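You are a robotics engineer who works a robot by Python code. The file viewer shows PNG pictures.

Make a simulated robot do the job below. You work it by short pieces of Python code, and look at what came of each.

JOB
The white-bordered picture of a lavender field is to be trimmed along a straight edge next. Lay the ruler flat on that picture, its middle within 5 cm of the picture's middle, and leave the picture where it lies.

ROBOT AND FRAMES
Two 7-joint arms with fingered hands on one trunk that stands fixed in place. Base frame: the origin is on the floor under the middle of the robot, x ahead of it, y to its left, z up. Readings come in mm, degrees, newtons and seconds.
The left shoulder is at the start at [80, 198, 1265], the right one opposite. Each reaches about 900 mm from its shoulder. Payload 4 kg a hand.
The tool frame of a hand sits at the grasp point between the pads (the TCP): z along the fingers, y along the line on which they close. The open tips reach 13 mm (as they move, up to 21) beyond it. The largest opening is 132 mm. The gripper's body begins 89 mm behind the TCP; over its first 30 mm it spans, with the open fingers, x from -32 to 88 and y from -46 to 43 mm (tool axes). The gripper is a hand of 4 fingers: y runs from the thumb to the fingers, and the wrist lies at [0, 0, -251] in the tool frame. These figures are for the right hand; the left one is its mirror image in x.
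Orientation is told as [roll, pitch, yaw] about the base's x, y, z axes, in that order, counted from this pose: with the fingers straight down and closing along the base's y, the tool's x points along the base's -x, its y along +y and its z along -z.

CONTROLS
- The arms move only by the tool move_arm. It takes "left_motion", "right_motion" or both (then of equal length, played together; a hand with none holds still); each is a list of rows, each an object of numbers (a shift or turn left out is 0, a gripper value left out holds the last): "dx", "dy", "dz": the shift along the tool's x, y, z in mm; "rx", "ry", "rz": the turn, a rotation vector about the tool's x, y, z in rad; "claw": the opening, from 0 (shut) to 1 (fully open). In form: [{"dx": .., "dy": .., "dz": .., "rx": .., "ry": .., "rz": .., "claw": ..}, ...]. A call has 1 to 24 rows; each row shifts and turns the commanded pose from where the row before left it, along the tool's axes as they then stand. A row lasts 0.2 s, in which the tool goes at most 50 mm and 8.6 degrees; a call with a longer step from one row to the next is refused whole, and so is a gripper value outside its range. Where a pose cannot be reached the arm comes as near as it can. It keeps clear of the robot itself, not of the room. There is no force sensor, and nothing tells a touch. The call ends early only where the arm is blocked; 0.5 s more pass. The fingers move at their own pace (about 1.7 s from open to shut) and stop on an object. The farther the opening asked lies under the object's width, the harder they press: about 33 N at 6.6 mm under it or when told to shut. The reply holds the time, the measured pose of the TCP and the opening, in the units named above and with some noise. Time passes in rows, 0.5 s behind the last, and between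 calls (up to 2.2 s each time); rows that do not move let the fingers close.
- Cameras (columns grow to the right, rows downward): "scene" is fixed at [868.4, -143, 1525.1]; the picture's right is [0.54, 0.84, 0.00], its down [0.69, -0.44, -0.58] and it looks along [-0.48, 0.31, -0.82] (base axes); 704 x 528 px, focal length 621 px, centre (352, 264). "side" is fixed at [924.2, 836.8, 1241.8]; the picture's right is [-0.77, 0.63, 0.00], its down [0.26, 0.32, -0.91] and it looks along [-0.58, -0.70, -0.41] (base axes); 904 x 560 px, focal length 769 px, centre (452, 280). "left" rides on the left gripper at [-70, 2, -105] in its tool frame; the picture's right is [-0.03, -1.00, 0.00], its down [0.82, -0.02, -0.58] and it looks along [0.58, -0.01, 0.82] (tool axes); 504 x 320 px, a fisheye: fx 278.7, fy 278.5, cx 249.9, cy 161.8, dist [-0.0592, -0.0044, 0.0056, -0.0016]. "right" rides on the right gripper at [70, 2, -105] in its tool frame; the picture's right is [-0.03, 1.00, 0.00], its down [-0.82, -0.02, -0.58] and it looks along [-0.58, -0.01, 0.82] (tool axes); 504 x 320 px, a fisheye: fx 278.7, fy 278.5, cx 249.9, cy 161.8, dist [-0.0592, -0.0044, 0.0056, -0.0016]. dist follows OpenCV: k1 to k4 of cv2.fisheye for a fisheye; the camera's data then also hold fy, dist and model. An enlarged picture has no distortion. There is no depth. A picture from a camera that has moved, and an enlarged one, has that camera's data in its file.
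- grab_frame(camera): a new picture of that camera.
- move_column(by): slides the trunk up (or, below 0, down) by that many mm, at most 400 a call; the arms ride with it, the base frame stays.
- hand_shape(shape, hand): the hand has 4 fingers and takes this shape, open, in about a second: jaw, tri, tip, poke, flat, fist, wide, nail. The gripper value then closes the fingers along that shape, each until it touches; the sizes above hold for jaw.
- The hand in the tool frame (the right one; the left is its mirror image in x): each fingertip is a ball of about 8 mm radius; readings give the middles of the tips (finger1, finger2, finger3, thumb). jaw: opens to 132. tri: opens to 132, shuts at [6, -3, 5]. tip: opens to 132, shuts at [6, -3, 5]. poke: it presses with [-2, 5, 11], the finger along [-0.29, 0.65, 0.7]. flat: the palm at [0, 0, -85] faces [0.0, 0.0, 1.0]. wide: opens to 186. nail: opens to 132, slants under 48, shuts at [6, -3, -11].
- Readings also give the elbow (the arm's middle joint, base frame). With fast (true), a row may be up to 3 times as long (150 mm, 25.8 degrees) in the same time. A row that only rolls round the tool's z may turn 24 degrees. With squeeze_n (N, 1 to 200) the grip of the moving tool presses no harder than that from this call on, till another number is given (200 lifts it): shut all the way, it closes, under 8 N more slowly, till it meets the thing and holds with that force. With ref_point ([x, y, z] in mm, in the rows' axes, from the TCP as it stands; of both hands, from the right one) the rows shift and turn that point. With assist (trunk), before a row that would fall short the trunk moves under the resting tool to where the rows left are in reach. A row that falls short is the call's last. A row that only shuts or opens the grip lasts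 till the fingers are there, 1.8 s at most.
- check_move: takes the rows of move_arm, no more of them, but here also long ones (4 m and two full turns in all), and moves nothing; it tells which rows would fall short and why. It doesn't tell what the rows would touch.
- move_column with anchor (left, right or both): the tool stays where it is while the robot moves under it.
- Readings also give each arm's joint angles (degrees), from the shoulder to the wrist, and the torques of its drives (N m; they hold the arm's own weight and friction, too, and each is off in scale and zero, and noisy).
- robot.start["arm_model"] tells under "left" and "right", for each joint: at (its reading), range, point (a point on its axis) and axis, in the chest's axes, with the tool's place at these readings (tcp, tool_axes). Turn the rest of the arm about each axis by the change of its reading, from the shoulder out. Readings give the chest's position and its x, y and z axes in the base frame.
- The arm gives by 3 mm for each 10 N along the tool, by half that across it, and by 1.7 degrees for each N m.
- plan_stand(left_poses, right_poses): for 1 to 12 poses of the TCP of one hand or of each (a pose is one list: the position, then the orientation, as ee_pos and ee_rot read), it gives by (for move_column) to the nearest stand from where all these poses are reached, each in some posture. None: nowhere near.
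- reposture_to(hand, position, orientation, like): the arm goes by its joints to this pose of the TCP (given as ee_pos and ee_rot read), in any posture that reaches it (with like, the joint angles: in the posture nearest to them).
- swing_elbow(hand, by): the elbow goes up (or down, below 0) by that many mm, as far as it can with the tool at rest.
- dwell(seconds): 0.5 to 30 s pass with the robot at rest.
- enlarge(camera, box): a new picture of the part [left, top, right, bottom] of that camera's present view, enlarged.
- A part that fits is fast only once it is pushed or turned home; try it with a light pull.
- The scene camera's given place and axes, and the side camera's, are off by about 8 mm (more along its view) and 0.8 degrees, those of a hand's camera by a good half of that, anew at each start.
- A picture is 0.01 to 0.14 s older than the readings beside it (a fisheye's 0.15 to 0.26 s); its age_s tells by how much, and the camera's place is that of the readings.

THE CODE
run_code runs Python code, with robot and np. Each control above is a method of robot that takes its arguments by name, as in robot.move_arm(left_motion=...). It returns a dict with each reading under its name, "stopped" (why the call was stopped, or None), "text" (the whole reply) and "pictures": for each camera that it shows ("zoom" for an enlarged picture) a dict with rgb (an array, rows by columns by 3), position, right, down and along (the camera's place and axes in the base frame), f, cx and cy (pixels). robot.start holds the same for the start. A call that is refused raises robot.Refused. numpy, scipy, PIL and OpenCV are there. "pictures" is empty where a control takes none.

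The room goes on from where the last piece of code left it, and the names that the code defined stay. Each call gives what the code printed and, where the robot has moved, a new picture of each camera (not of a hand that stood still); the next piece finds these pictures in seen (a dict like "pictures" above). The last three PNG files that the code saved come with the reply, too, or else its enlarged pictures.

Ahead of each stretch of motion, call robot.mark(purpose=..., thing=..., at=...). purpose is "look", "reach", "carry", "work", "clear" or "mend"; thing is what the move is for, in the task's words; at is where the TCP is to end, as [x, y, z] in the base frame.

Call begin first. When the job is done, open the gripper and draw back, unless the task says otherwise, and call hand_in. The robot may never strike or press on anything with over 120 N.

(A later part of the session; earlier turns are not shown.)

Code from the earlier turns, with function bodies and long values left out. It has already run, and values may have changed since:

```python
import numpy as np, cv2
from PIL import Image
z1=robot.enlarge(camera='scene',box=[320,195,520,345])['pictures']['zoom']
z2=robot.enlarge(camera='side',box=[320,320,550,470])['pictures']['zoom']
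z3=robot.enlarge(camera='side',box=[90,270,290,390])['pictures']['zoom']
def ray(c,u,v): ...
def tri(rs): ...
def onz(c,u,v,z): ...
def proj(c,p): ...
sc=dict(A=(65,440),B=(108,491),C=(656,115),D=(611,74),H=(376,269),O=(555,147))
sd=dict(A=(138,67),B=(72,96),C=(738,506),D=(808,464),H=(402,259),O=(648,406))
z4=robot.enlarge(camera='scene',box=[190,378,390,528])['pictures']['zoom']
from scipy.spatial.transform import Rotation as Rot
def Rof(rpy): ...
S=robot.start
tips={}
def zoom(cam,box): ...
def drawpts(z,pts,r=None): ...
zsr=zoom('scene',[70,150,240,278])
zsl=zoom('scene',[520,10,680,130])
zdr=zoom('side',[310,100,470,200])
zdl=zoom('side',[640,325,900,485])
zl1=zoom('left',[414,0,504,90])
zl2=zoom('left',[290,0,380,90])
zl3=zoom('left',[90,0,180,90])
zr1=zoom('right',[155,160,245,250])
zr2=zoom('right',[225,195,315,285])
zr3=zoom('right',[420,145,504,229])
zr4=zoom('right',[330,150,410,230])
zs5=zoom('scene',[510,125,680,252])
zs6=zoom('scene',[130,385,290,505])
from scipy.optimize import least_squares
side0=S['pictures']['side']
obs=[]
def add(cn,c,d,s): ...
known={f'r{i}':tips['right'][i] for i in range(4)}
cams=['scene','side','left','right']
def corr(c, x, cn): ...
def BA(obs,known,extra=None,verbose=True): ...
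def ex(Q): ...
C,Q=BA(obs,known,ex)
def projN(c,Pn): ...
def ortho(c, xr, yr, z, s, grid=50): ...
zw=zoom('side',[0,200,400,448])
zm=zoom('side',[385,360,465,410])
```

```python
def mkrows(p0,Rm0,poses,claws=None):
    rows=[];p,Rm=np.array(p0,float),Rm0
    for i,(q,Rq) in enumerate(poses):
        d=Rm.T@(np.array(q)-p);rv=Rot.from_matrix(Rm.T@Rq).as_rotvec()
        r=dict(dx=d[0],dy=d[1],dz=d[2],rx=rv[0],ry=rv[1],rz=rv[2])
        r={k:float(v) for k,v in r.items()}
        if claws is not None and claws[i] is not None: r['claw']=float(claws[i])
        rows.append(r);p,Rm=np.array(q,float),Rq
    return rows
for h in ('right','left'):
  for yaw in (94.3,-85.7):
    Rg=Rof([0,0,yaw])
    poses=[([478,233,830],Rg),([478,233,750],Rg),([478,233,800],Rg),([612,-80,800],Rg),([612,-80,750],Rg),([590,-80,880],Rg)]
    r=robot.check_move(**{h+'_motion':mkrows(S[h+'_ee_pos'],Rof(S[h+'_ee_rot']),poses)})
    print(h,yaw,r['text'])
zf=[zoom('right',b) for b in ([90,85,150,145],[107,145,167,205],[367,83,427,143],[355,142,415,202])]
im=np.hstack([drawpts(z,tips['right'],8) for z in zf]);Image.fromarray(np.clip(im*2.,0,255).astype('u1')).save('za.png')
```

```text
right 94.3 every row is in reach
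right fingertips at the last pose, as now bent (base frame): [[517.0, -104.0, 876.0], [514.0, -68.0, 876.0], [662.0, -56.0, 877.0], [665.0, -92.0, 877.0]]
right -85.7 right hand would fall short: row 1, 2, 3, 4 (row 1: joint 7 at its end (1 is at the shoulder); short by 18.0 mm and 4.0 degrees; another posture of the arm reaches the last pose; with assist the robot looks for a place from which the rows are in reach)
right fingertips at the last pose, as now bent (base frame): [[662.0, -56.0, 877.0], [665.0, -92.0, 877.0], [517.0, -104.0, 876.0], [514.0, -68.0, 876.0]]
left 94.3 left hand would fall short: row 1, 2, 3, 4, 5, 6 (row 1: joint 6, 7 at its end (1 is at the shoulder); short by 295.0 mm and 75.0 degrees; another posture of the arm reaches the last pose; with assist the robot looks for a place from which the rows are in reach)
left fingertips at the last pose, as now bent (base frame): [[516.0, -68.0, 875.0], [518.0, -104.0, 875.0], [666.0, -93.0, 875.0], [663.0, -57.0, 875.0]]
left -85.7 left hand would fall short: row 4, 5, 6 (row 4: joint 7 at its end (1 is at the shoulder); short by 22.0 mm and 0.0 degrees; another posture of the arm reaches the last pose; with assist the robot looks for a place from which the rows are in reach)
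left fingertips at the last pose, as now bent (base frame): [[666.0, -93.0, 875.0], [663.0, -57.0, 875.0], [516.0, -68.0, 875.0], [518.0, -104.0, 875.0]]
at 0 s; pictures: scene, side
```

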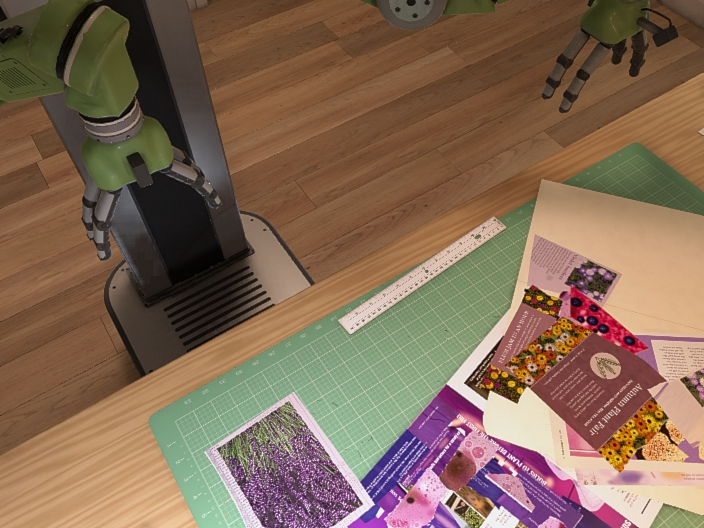

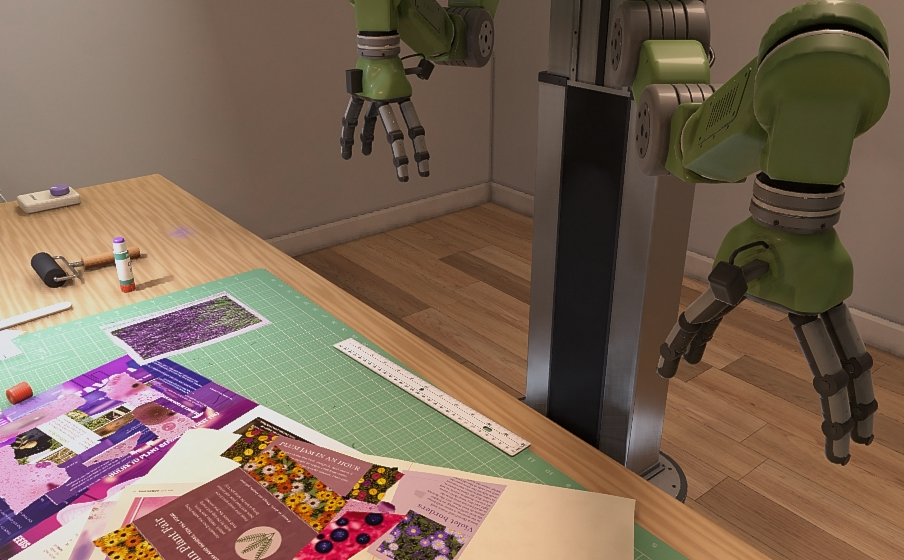

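View /workdir/runs/start0/za.png

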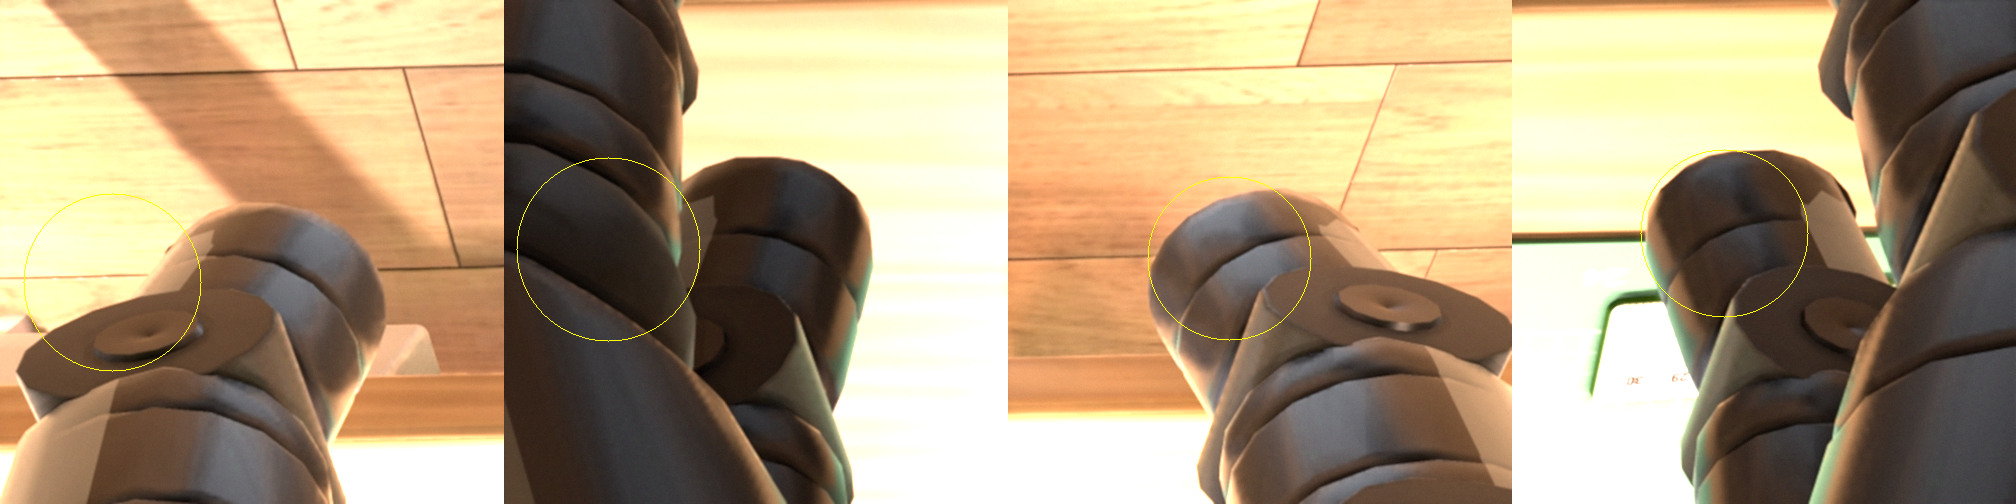

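```python
add('right',zf[0],dict(r3=(280,300)),14);add('right',zf[1],dict(r2=(266,255)),14);add('right',zf[2],dict(r0=(247,285)),14);add('right',zf[3],dict(r1=(233,245)),14)
C,Q=BA(obs,known,ex)
from scipy.spatial.transform import Slerp
cmd=dict(p=np.array(S['right_ee_pos']),R=Rof(S['right_ee_rot']))
def ease(n,a=.25):
    t=(np.arange(n)+.5)/n;v=np.minimum(1,np.minimum(t,1-t)/a);s=np.cumsum(v);return s/s[-1]
def go(poses,claws=None,**kw):
    rows=mkrows(cmd['p'],cmd['R'],poses,claws)
    r=robot.move_arm(right_motion=rows,**kw)
    cmd['p'],cmd['R']=np.array(poses[-1][0],float),poses[-1][1]
    show(r);return r
def tipsof(r): return np.array(r['right_ee_pos'])+np.array(r['right_fingertips'])@Rof(r['right_ee_rot']).T
def show(r):
    for k in ('stopped','time','right_ee_pos','right_ee_rot','right_opening','right_fingertips','right_joint angles','right_joint torques','chest position'): print(k,r.get(k))
    print('cmd',cmd['p']);print(tipsof(r))
def bez(pts,s):
    pts=[np.array(p,float) for p in pts]
    while len(pts)>1: pts=[a*(1-s)+b*s for a,b in zip(pts,pts[1:])]
    return pts[0]
Rg=Rof([0,0,94.3]);tgt=[478,238,795]
sl=Slerp([0,1],Rot.from_matrix([cmd['R'],Rg]));ss=ease(15,.22)
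poses=[(bez([cmd['p'],[420,120,900],tgt],s),sl(min(s,1)).as_matrix()) for s in ss]
rows=mkrows(cmd['p'],cmd['R'],poses)
print(max(np.linalg.norm([r['dx'],r['dy'],r['dz']]) for r in rows),max(np.degrees(np.linalg.norm([r['rx'],r['ry'],r['rz']])) for r in rows))
print(robot.check_move(right_motion=rows)['text'])
robot.mark(purpose='reach',thing='ruler',at=[478,238,760])
r=robot.hand_shape(shape='nail',hand='right');show(r)
r1=go(poses,[0.30]*15)
```

```text
cost 22.658521356615303 89
scene [-0.62, -4.74, 0.5, -0.11, -0.49, 0.68]
side [1.66, 0.3, -7.75, -0.39, -0.33, -0.09]
left [2.2, 1.29, -1.42, -0.0, -0.26, 0.01]
right [-6.37, -0.65, -10.52, -0.12, -0.35, -0.08]
A [475.2  76.2 753.7] [1.  0.8 0.8]
B [504.4  78.9 753.8] [0.9 0.7 0.8]
C [480.8 388.5 754. ] [0.9 0.7 0.7]
D [451.8 386.8 753.8] [1.  0.7 0.7]
G0 [483.8 683.5 752. ] [1.2 1.4 1.1]
G34 [ 483.9 -180.1  751.9] [0.9 0.8 1. ]
H [478.  232.8 753.9] [0.9 0.7 0.7]
K [433.5 507.7 751.8] [1.  0.7 1. ]
O [469.7 338.6 754. ] [0.9 0.7 0.7]
P1 [534.7 -30.8 751.9] [0.9 0.7 1. ]
P2 [714.4 -23.5 756.1] [1.  0.9 1.6]
P3 [ 541.7 -165.9  751.6] [1.  0.8 1.1]
V [514.7 417.5 752.8] [0.9 0.8 0.9]
  res right A [2.3 4.9]
37.52903664665415 8.049615848471854
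every row is in reach
right fingertips at the last pose, as now bent (base frame): [[405.0, 215.0, 791.0], [402.0, 250.0, 791.0], [550.0, 262.0, 792.0], [553.0, 226.0, 792.0]]
stopped None
time 0.9
right_ee_pos [307.0, -83.1, 926.5]
right_ee_rot [0.0, 0.1, -0.1]
right_opening 132.1
right_fingertips [[18.2, 73.6, 5.2], [-18.4, 74.7, 5.6], [-17.6, -73.6, 4.8], [17.9, -73.7, 5.2]]
right_joint angles [-26.7, -64.0, 95.1, 87.0, 105.8, 163.9, 42.6]
right_joint torques [-0.33, 2.7, 11.96, 6.69, -0.15, 0.05, -0.01]
chest position [1.2, 1.0, 1264.1]
cmd [306.6 -83.1 926.9]
[[ 288.9   -9.5  921.3]
 [ 325.5   -8.4  920.9]
 [ 324.5 -156.7  921.7]
 [ 289.  -156.8  921.3]]
stopped None
time 4.9
right_ee_pos [477.7, 237.5, 797.3]
right_ee_rot [-0.3, 0.2, 94.4]
right_opening 39.0
right_fingertips [[17.4, 26.9, -11.1], [-17.7, 26.9, -10.9], [-17.5, -27.0, -10.1], [17.3, -27.6, -10.7]]
right_joint angles [-47.8, 43.8, 21.4, 20.8, 147.3, 103.4, 11.1]
right_joint torques [0.01, 22.42, 14.2, 7.58, -0.23, 0.1, -0.12]
chest position [3.1, 4.6, 1267.9]
cmd [478. 238. 795.]
[[452.2 218.1 808.3]
 [449.5 253.1 808. ]
 [503.2 257.1 807.5]
 [506.5 222.4 808.2]]
at 5 s; pictures: scene, right, side
```

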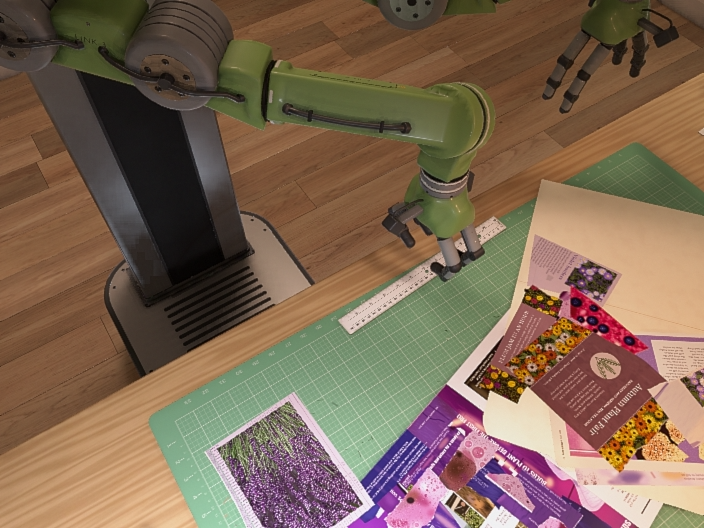

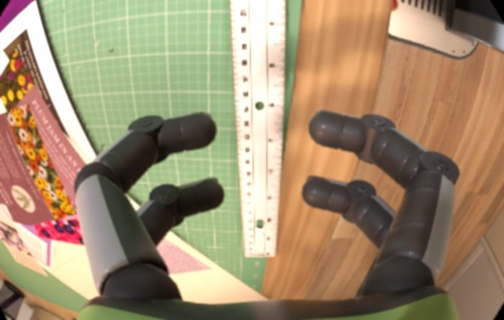

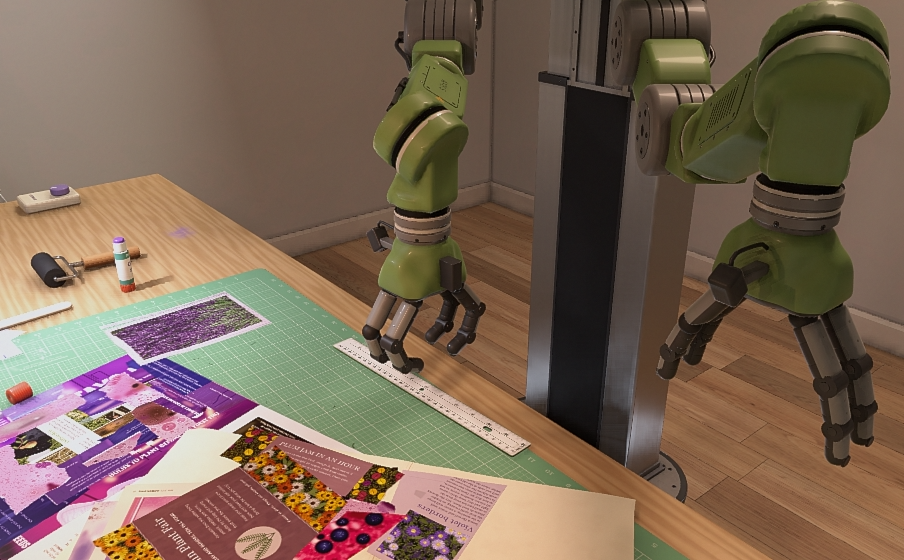

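```python
t1=tipsof(r1)
ya=zoom('side',[345,290,505,390]); yb=zoom('scene',[380,205,500,295])
yc=zoom('right',[175,60,345,230]); yd=zoom('right',[220,190,300,270]); ye=zoom('right',[220,65,300,145]); yf=zoom('right',[218,0,298,80])
Image.fromarray(drawpts(corr(ya,C['side'],'side'),t1,8)).save('za.png')
Image.fromarray(drawpts(corr(yb,C['scene'],'scene'),t1,8)).save('zb.png')
pp=[Q[k] for k in 'HOCD']
Image.fromarray(np.vstack([np.hstack([drawpts(corr(yc,C['right'],'right'),t1,8),drawpts(corr(yd,C['right'],'right'),pp)]),np.hstack([drawpts(corr(ye,C['right'],'right'),pp),yf['rgb']])])).save('zc.png')
print(yc['position'],seen['right']['position'])
```

```text
[480.5 168.  902.9] [480.5 168.  902.9]
at 5 s; pictures: za.png, zb.png, zc.png
```

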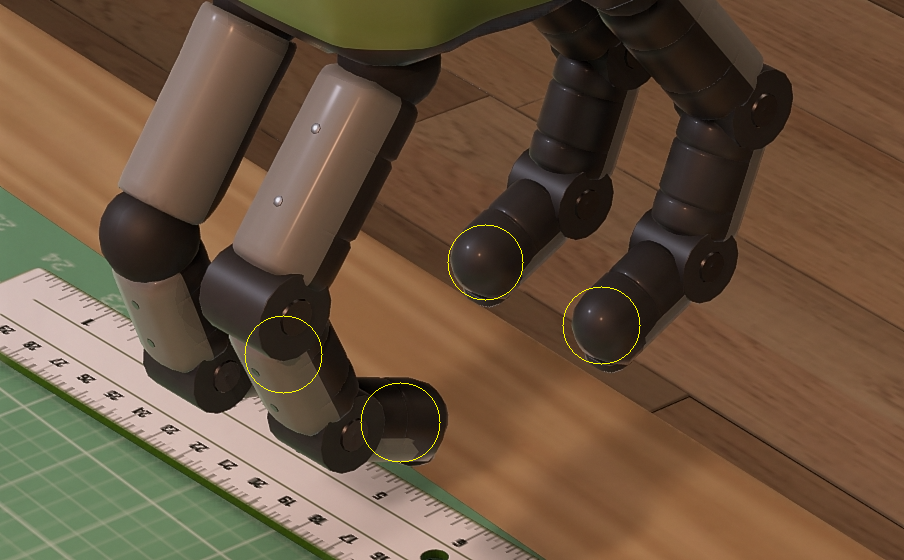

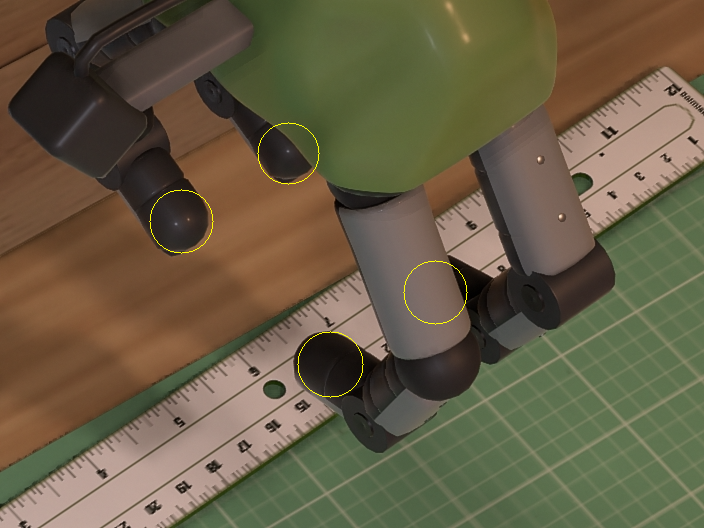

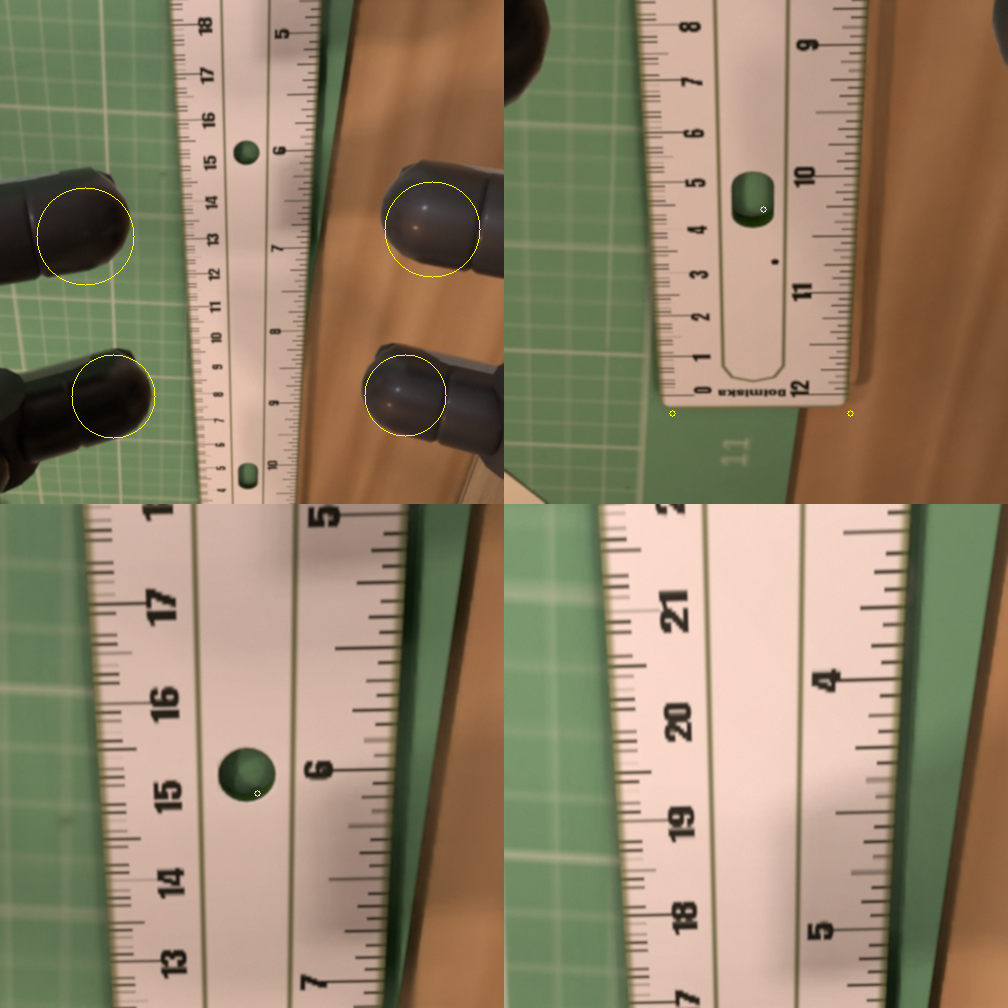

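```python
known.update({f'a{i}':t1[i] for i in range(4)})
add('side',ya,dict(a0=(488,263),a1=(606,324),a2=(408,420)),3)
add('scene',yb,dict(a0=(179,220),a1=(283,151),a3=(326,366)),3)
add('right',yc,dict(a3=(84,222),a2=(110,397),a0=(431,216),a1=(404,391)),4)
add('right',yd,dict(O=(248,199),C=(158,406),D=(343,406)),2);add('right',ye,dict(H=(247,270)),2)
C,Q=BA(obs,known,ex)
ce=corr(ye,C['right'],'right');cf=corr(yf,C['right'],'right');zt=Q['H'][2]
print('near edge',onz(cf,404,174,zt),onz(ce,399,265,zt),'far edge',onz(cf,103,106,zt),onz(ce,98,290,zt))
print('mat edge',onz(cf,494,60,zt-2),onz(ce,438,250,zt-2))
n1=zoom('side',[420,325,470,365]);n2=zoom('right',[295,165,345,215]);n3=zoom('right',[180,165,230,215]);n4=zoom('right',[300,100,355,155]);n5=zoom('right',[170,100,225,155])
Image.fromarray(np.clip(n1['rgb']*2.,0,255).astype('u1')).save('za.png')
Image.fromarray(np.clip(np.vstack([np.hstack([n5['rgb'],n4['rgb']]),np.hstack([n3['rgb'],n2['rgb']])])*2.,0,255).astype('u1')).save('zb.png')
```

```text
cost 32.40562380038606 117
scene [-0.45, -7.35, -0.23, -0.31, -0.46, 0.6]
side [0.41, -1.33, -9.48, -0.49, -0.3, -0.01]
left [2.01, 0.63, -1.81, 0.04, -0.19, 0.04]
right [-6.07, 0.63, -10.16, -0.15, -0.38, -0.13]
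A [476.3  76.2 754. ] [0.8 0.7 0.5]
B [505.6  79.  754.1] [0.5 0.5 0.5]
C [482.1 388.5 754.2] [0.4 0.5 0.5]
D [452.4 386.7 753.9] [0.5 0.6 0.5]
G0 [484.7 683.1 752.5] [0.9 1.3 0.9]
G34 [ 485.3 -180.   752.4] [0.7 0.6 0.8]
H [479.  232.3 754.1] [0.3 0.4 0.4]
K [434.5 507.7 751.9] [0.6 0.7 0.8]
O [471.  338.5 754.1] [0.4 0.5 0.5]
P1 [535.9 -30.7 752.5] [0.5 0.5 0.7]
P2 [715.7 -23.3 756.9] [0.6 0.7 1. ]
P3 [ 542.9 -165.8  752.2] [0.6 0.6 0.8]
V [515.7 417.5 753.1] [0.6 0.6 0.7]
  res side D [ 3.4 -2.1]
  res right A [1.8 4. ]
near edge [466.9 179.6 754.1] [463.3 230.8 754.1] far edge [498.4 175.1 754.1] [494.4 235.3 754.1]
mat edge [459.  169.3 752.1] [459.2 229.8 752.1]
at 5 s; pictures: za.png, zb.png
```

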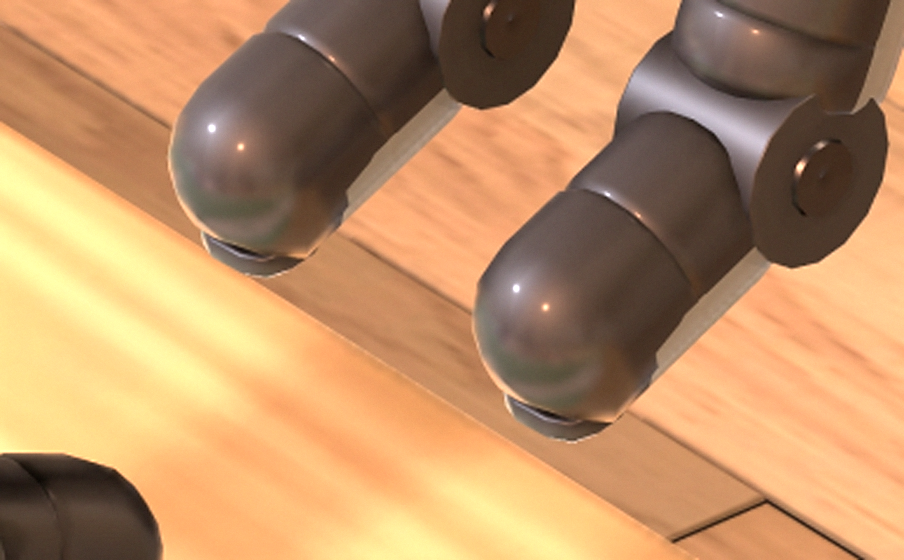

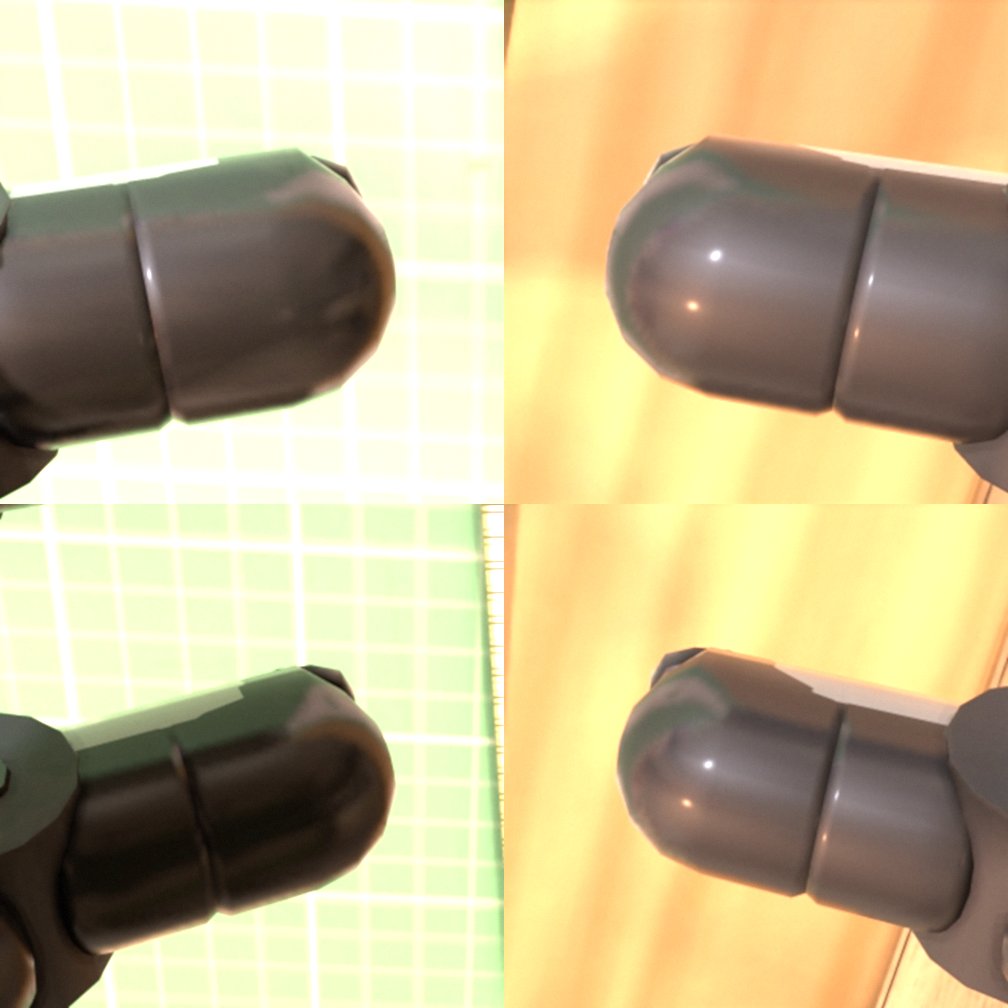

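```python
p0=cmd['p'].copy();tgt=np.array([482.0,220,754.0])
poses=[(bez([p0,[482,220,780],tgt],s),Rg) for s in ease(5,.4)]
print(robot.check_move(right_motion=mkrows(cmd['p'],cmd['R'],poses+[(tgt-[0,0,8],Rg)]))['text'])
robot.mark(purpose='reach',thing='ruler',at=[482,220,750])
r2=go(poses,[0.27]*5)
t2=tipsof(r2)
ya=zoom('side',[365,330,477,400]); yb=zoom('scene',[380,235,470,303]); yc=zoom('right',[195,85,330,220])
Image.fromarray(drawpts(corr(ya,C['side'],'side'),t2,8)).save('za.png')
Image.fromarray(drawpts(corr(yb,C['scene'],'scene'),t2,8)).save('zb.png')
Image.fromarray(cv2.resize(drawpts(corr(yc,C['right'],'right'),t2,8),None,fx=2,fy=2,interpolation=cv2.INTER_CUBIC)).save('zc.png')
```

```text
every row is in reach
right fingertips at the last pose, as now bent (base frame): [[456.0, 200.0, 758.0], [453.0, 236.0, 758.0], [507.0, 240.0, 759.0], [511.0, 204.0, 759.0]]
stopped None
time 6.4
right_ee_pos [481.9, 220.6, 755.6]
right_ee_rot [-0.3, 0.3, 94.4]
right_opening 34.2
right_fingertips [[18.2, 25.7, -10.4], [-17.7, 26.7, -10.3], [-17.8, -26.1, -11.5], [18.4, -25.5, -11.0]]
right_joint angles [-46.3, 44.4, 15.3, 21.1, 150.4, 96.5, 12.7]
right_joint torques [0.14, 22.2, 13.51, 7.4, -0.11, -0.01, -0.01]
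chest position [3.1, 4.4, 1267.9]
cmd [482. 220. 754.]
[[457.6 200.5 766. ]
 [453.9 236.2 765.7]
 [506.5 240.4 767.1]
 [508.7 204.3 766.8]]
at 6 s; pictures: scene, right, side, za.png, zb.png, zc.png
```

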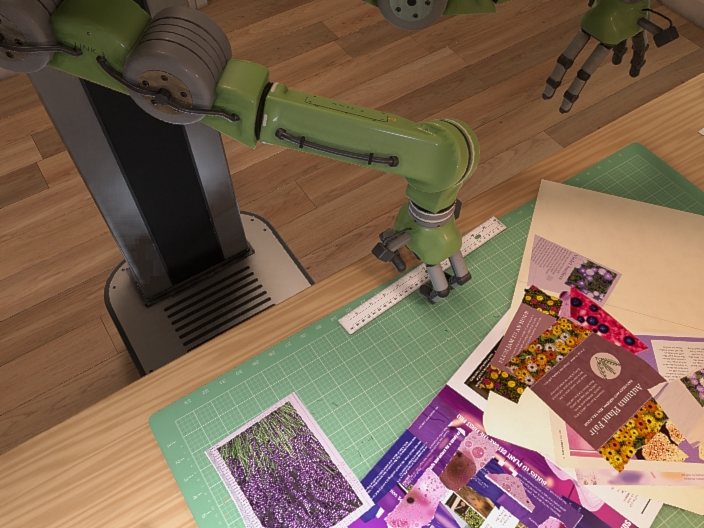

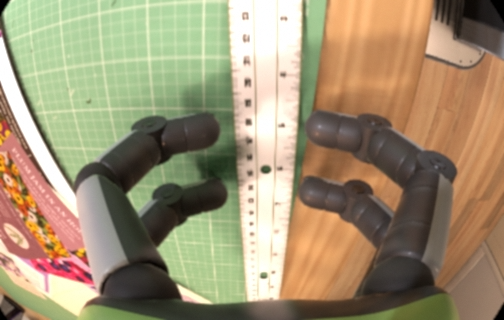

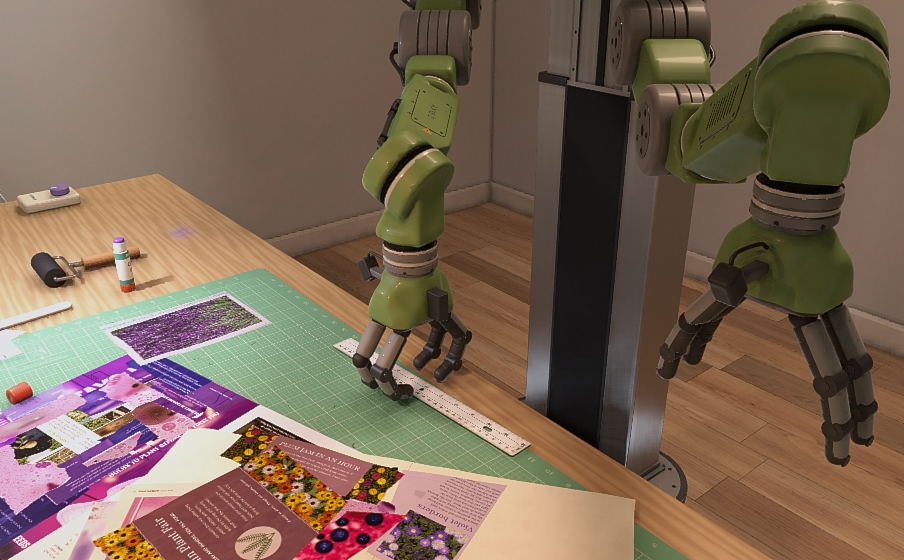

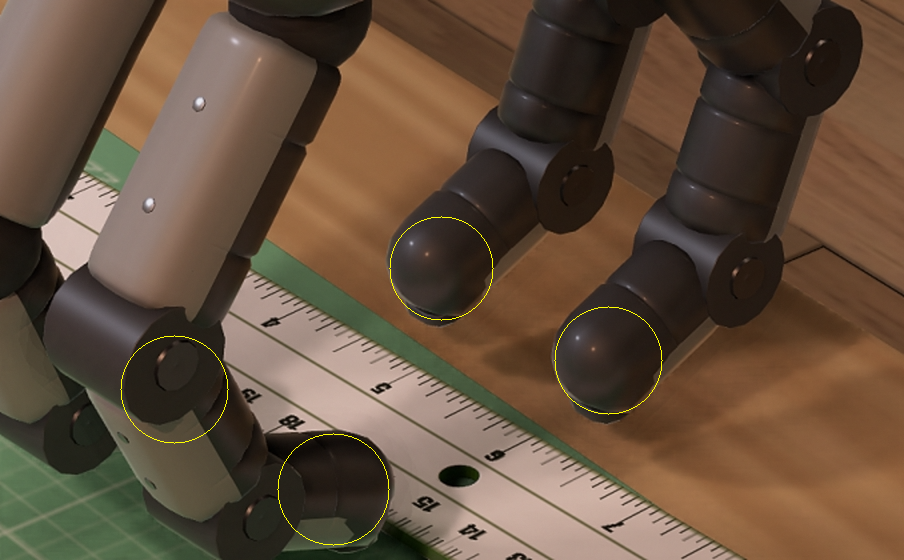

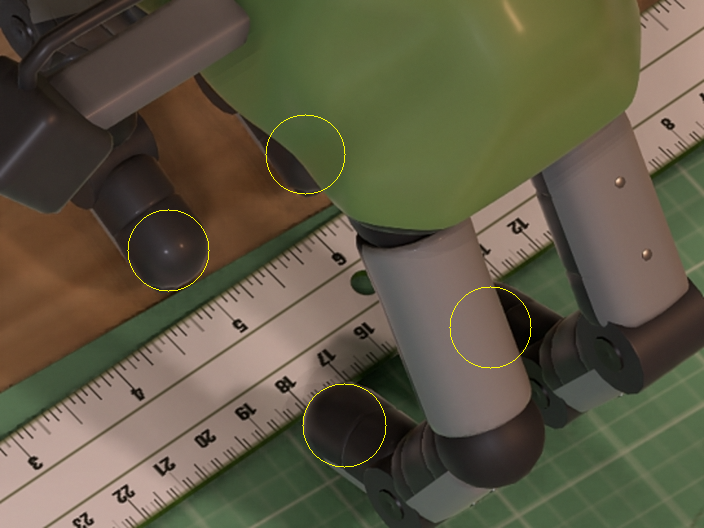

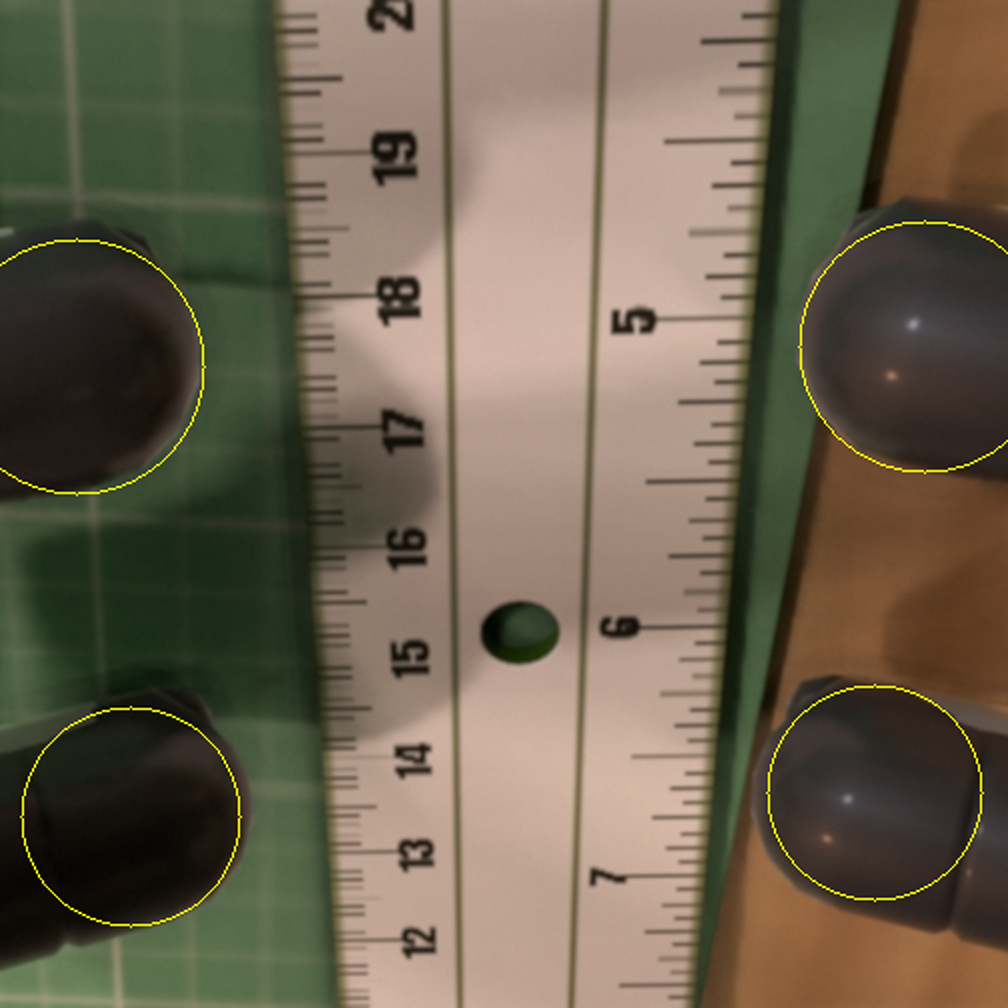

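```python
ca=corr(ya,C['side'],'side');cc=corr(yc,C['right'],'right')
print('nail1',tri([ray(ca,573,406),ray(cc,803/2,683/2)]))
print('nail0',tri([ray(ca,406,310),ray(cc,862/2,212/2)]))
print('hole',tri([ray(ca,459,476),ray(cc,520/2,632/2)]))
print('ball0',tri([ray(ca,440,264),ray(cc,925/2,340/2)]),'ball1',tri([ray(ca,605,359),ray(cc,865/2,790/2)]))
for u,v in ((752,318),(724,628),(296,296),(326,757)): print(onz(cc,u/2,v/2,754.1))
for u,v in ((872,150),(790,560)): print('mat',onz(cc,u/2,v/2,752.2))
for u,v in ((148,240),(200,697)): print('far nail',onz(cc,u/2,v/2,758))
```

```text
nail1 (array([458.1, 233. , 757.8]), [np.float64(0.11970242104777021), np.float64(0.11970242104776795)])
nail0 (array([460.8, 195.7, 757.7]), [np.float64(0.026927366996882245), np.float64(0.026927366996833988)])
hole (array([478.8, 232.5, 753.9]), [np.float64(0.13355026270750892), np.float64(0.1335502627075986)])
ball0 (array([457.5, 200. , 766.4]), [np.float64(0.17998353653324586), np.float64(0.17998353653331767)]) ball1 (array([454.4, 236.1, 765.9]), [np.float64(0.12092039549419002), np.float64(0.12092039549422309)])
[465.7 205.3 754.1]
[463.9 231.  754.1]
[496.1 205.3 754.1]
[493.1 245.3 754.1]
mat [459.5 193.8 752.2]
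mat [459.5 225.9 752.2]
far nail [505.3 199.9 758. ]
far nail [502.4 236.7 758. ]
at 6 s; pictures: none, as the robot has not moved
```

```python
robot.mark(purpose='reach',thing='ruler',at=[482.7,220,749])
poses=[(np.array([482.5,220,752.0]),Rg),(np.array([482.7,220,749.5]),Rg),(np.array([482.7,220,747.5]),Rg)]
r3=go(poses,[0.235]*3)
def look(r,sb=[365,335,477,405],hb=[195,85,330,220]):
    global ya,yc,ca,cc
    t=tipsof(r)
    ya=zoom('side',sb); yc=zoom('right',hb)
    ca=corr(ya,C['side'],'side');cc=corr(yc,C['right'],'right')
    Image.fromarray(np.clip(ya['rgb']*1.4,0,255).astype('u1')).save('za.png')
    Image.fromarray(np.clip(cv2.resize(yc['rgb'],None,fx=2,fy=2,interpolation=cv2.INTER_CUBIC)*1.3,0,255).astype('u1')).save('zb.png')
look(r3)
```

```text
stopped None
time 7.5
right_ee_pos [482.7, 220.8, 749.8]
right_ee_rot [-0.3, 0.2, 94.4]
right_opening 29.4
right_fingertips [[17.8, 22.9, -11.5], [-18.2, 22.1, -11.4], [-17.5, -22.6, -11.2], [17.9, -24.0, -10.5]]
right_joint angles [-46.2, 46.3, 12.6, 20.5, 151.3, 94.5, 13.4]
right_joint torques [-0.64, 20.69, 12.62, 5.95, -0.1, 0.16, -0.05]
chest position [2.9, 4.3, 1267.9]
cmd [482.7 220.  747.5]
[[461.2 201.3 761.2]
 [459.2 237.3 761. ]
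 [503.8 240.  761.1]
 [507.9 204.8 760.5]]
at 7 s; pictures: scene, right, side, za.png, zb.png
```

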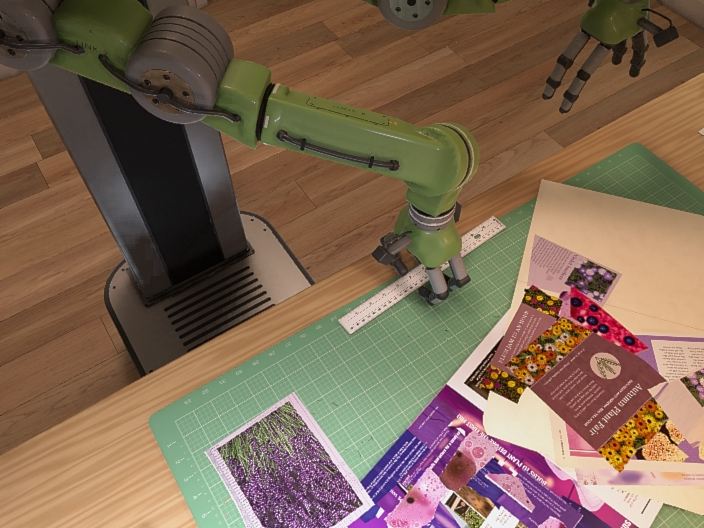

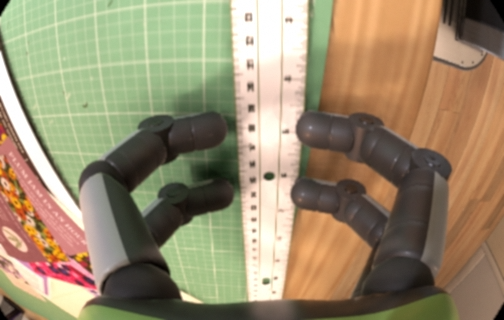

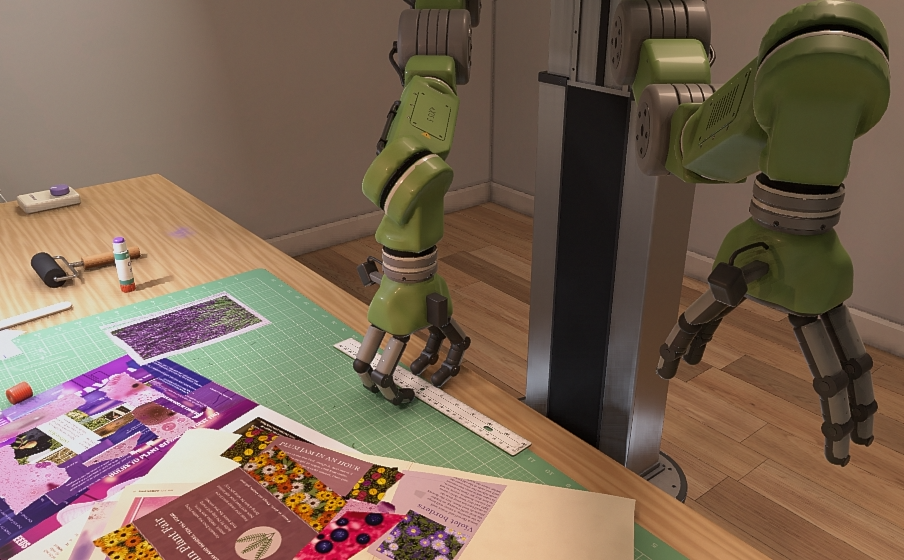

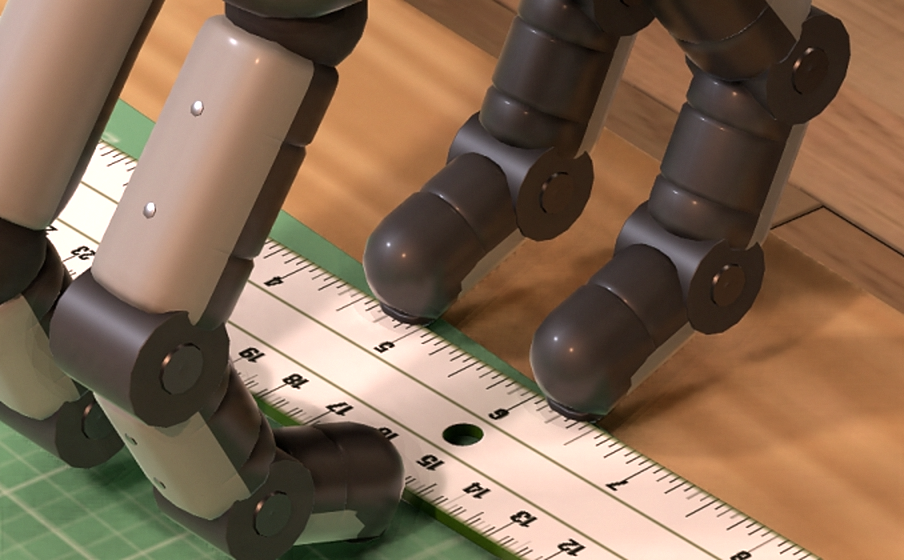

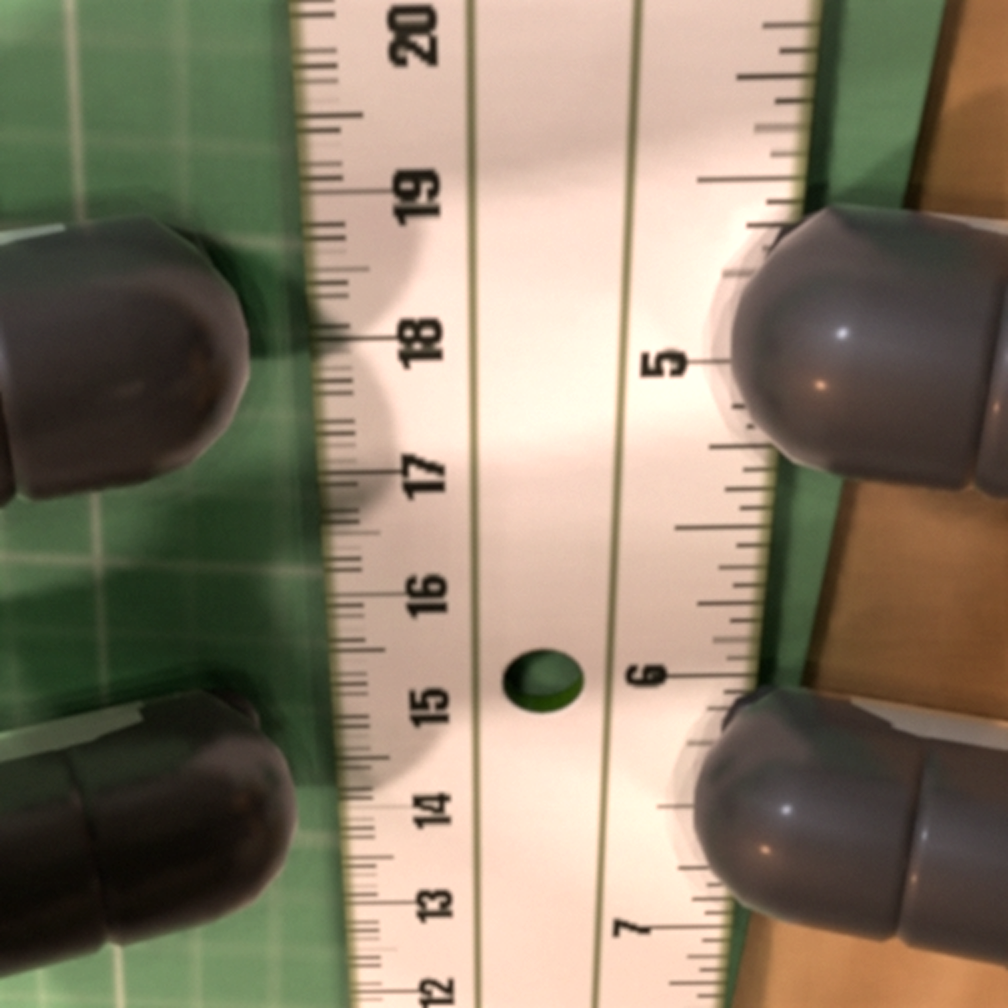

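```python
m1=zoom('side',[405,362,450,390]);m2=zoom('right',[283,103,323,143]);m3=zoom('right',[280,165,320,205]);m4=zoom('right',[195,103,240,148]);m5=zoom('right',[202,165,245,208])
m6=zoom('scene',[392,258,440,294])
Image.fromarray(np.clip(m1['rgb']*1.6,0,255).astype('u1')).save('za.png')
Image.fromarray(np.clip(np.vstack([np.hstack([m4['rgb'],m2['rgb']]),np.hstack([m5['rgb'],m3['rgb']])])*1.8,0,255).astype('u1')).save('zb.png')
Image.fromarray(np.clip(m6['rgb']*1.6,0,255).astype('u1')).save('zc.png')
print('nail1',tri([ray(ca,550,403),ray(cc,735/2,702/2)]))
print('nail0',tri([ray(ca,381,306),ray(cc,785/2,230/2)]))
print('hole',tri([ray(ca,463,434),ray(cc,543/2,680/2)]))
for u,v in ((803,180),(760,675),(311,338),(344,805)): print(onz(cc,u/2,v/2,754.1))
```

```text
nail1 (array([464.1, 234.3, 754.1]), [np.float64(0.7597311999274323), np.float64(0.7597311999273398)])
nail0 (array([466.8, 196.8, 754. ]), [np.float64(0.38486069239242804), np.float64(0.384860692392496)])
hole (array([478.6, 232.8, 754.2]), [np.float64(0.3986524145208874), np.float64(0.39865241452085176)])
[466.7 193.2 754.1]
[463.4 231.2 754.1]
[496.2 205.7 754.1]
[492.9 245.5 754.1]
at 7 s; pictures: za.png, zb.png, zc.png
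```

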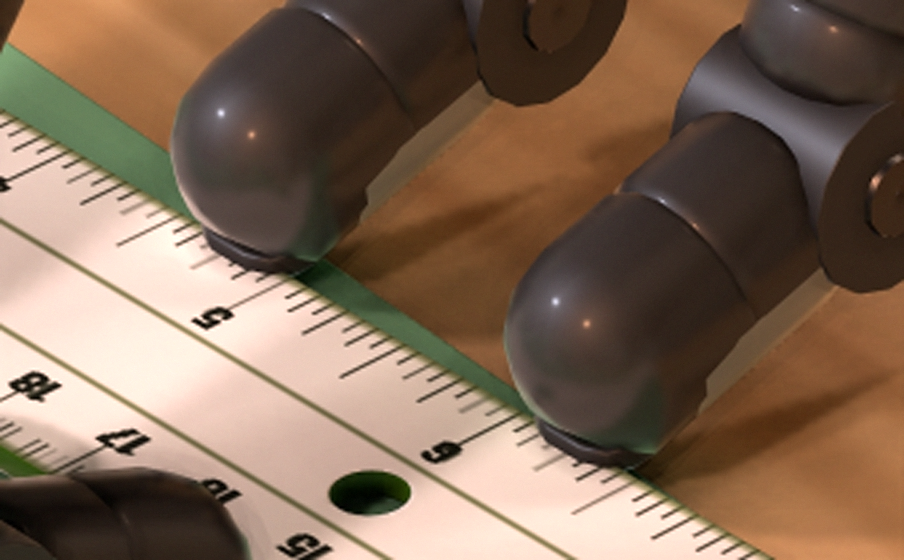

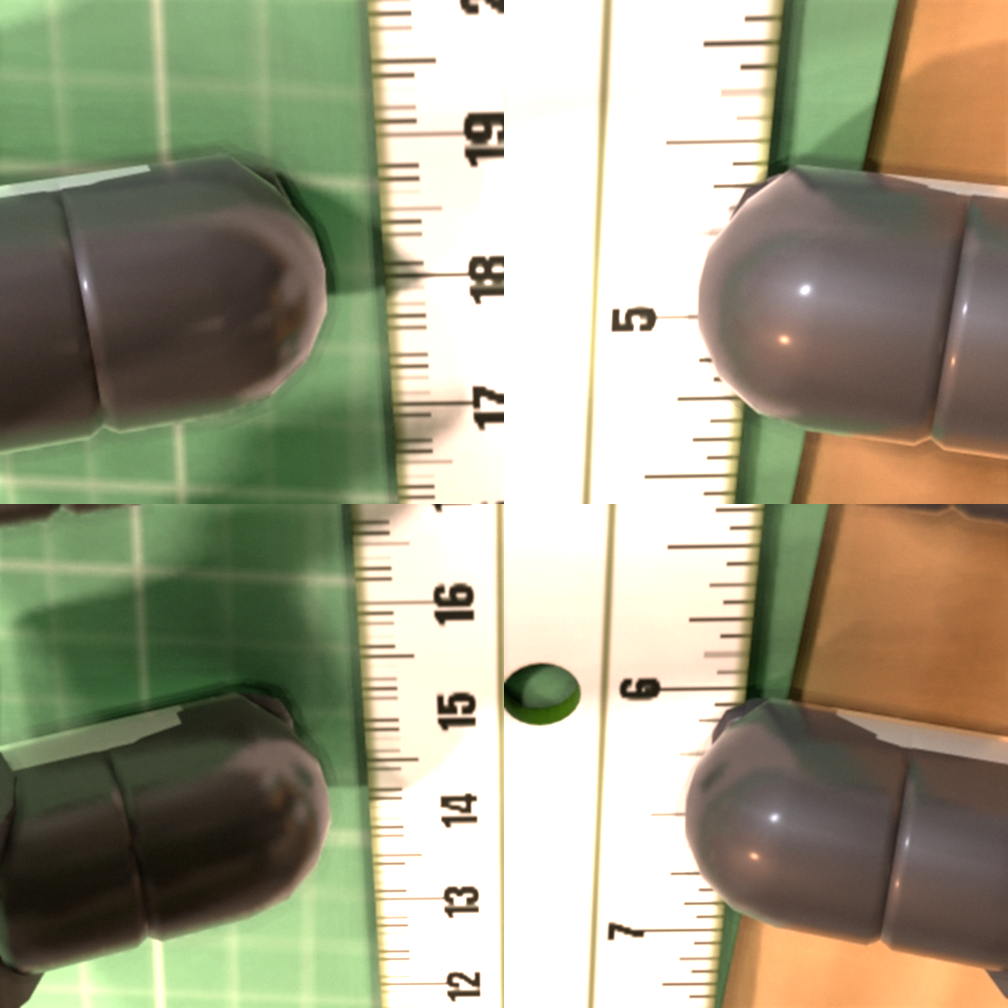

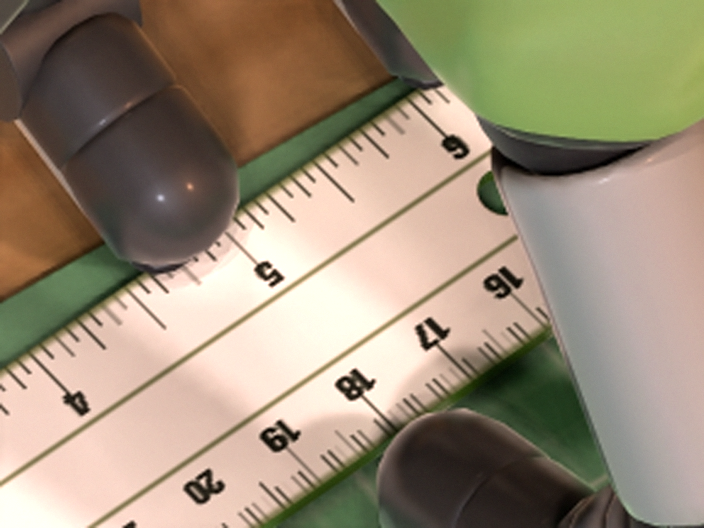

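```python
robot.mark(purpose='mend',thing='ruler',at=[480.4,220,749.5])
poses=[(np.array(p),Rg) for p in ([482.5,220,751.5],[480.4,220,751.5],[480.4,220,749.5],[480.4,220,747.7])]
r4=go(poses)
def look2():
    global m1,m2,m3,m4,m5
    m1=zoom('side',[405,362,450,390]);m2=zoom('right',[283,103,323,143]);m3=zoom('right',[280,165,320,205]);m4=zoom('right',[195,103,240,148]);m5=zoom('right',[202,165,245,208])
    Image.fromarray(np.clip(m1['rgb']*1.6,0,255).astype('u1')).save('zc.png')
look(r4);look2()
```

```text
stopped None
time 8.8
right_ee_pos [479.8, 222.5, 749.1]
right_ee_rot [-0.3, 0.3, 94.4]
right_opening 31.4
right_fingertips [[18.3, 24.2, -11.1], [-17.9, 24.2, -12.1], [-17.5, -22.6, -11.2], [18.2, -24.2, -10.2]]
right_joint angles [-46.4, 45.0, 13.6, 21.1, 151.0, 95.1, 13.3]
right_joint torques [0.0, 21.92, 13.87, 6.94, -0.21, -0.01, 0.04]
chest position [3.1, 4.5, 1267.9]
cmd [480.4 220.  747.7]
[[457.  202.5 760.2]
 [454.2 238.5 761. ]
 [500.9 241.7 760.3]
 [505.3 206.3 759.5]]
at 9 s; pictures: scene, side, za.png, zb.png, zc.png
```

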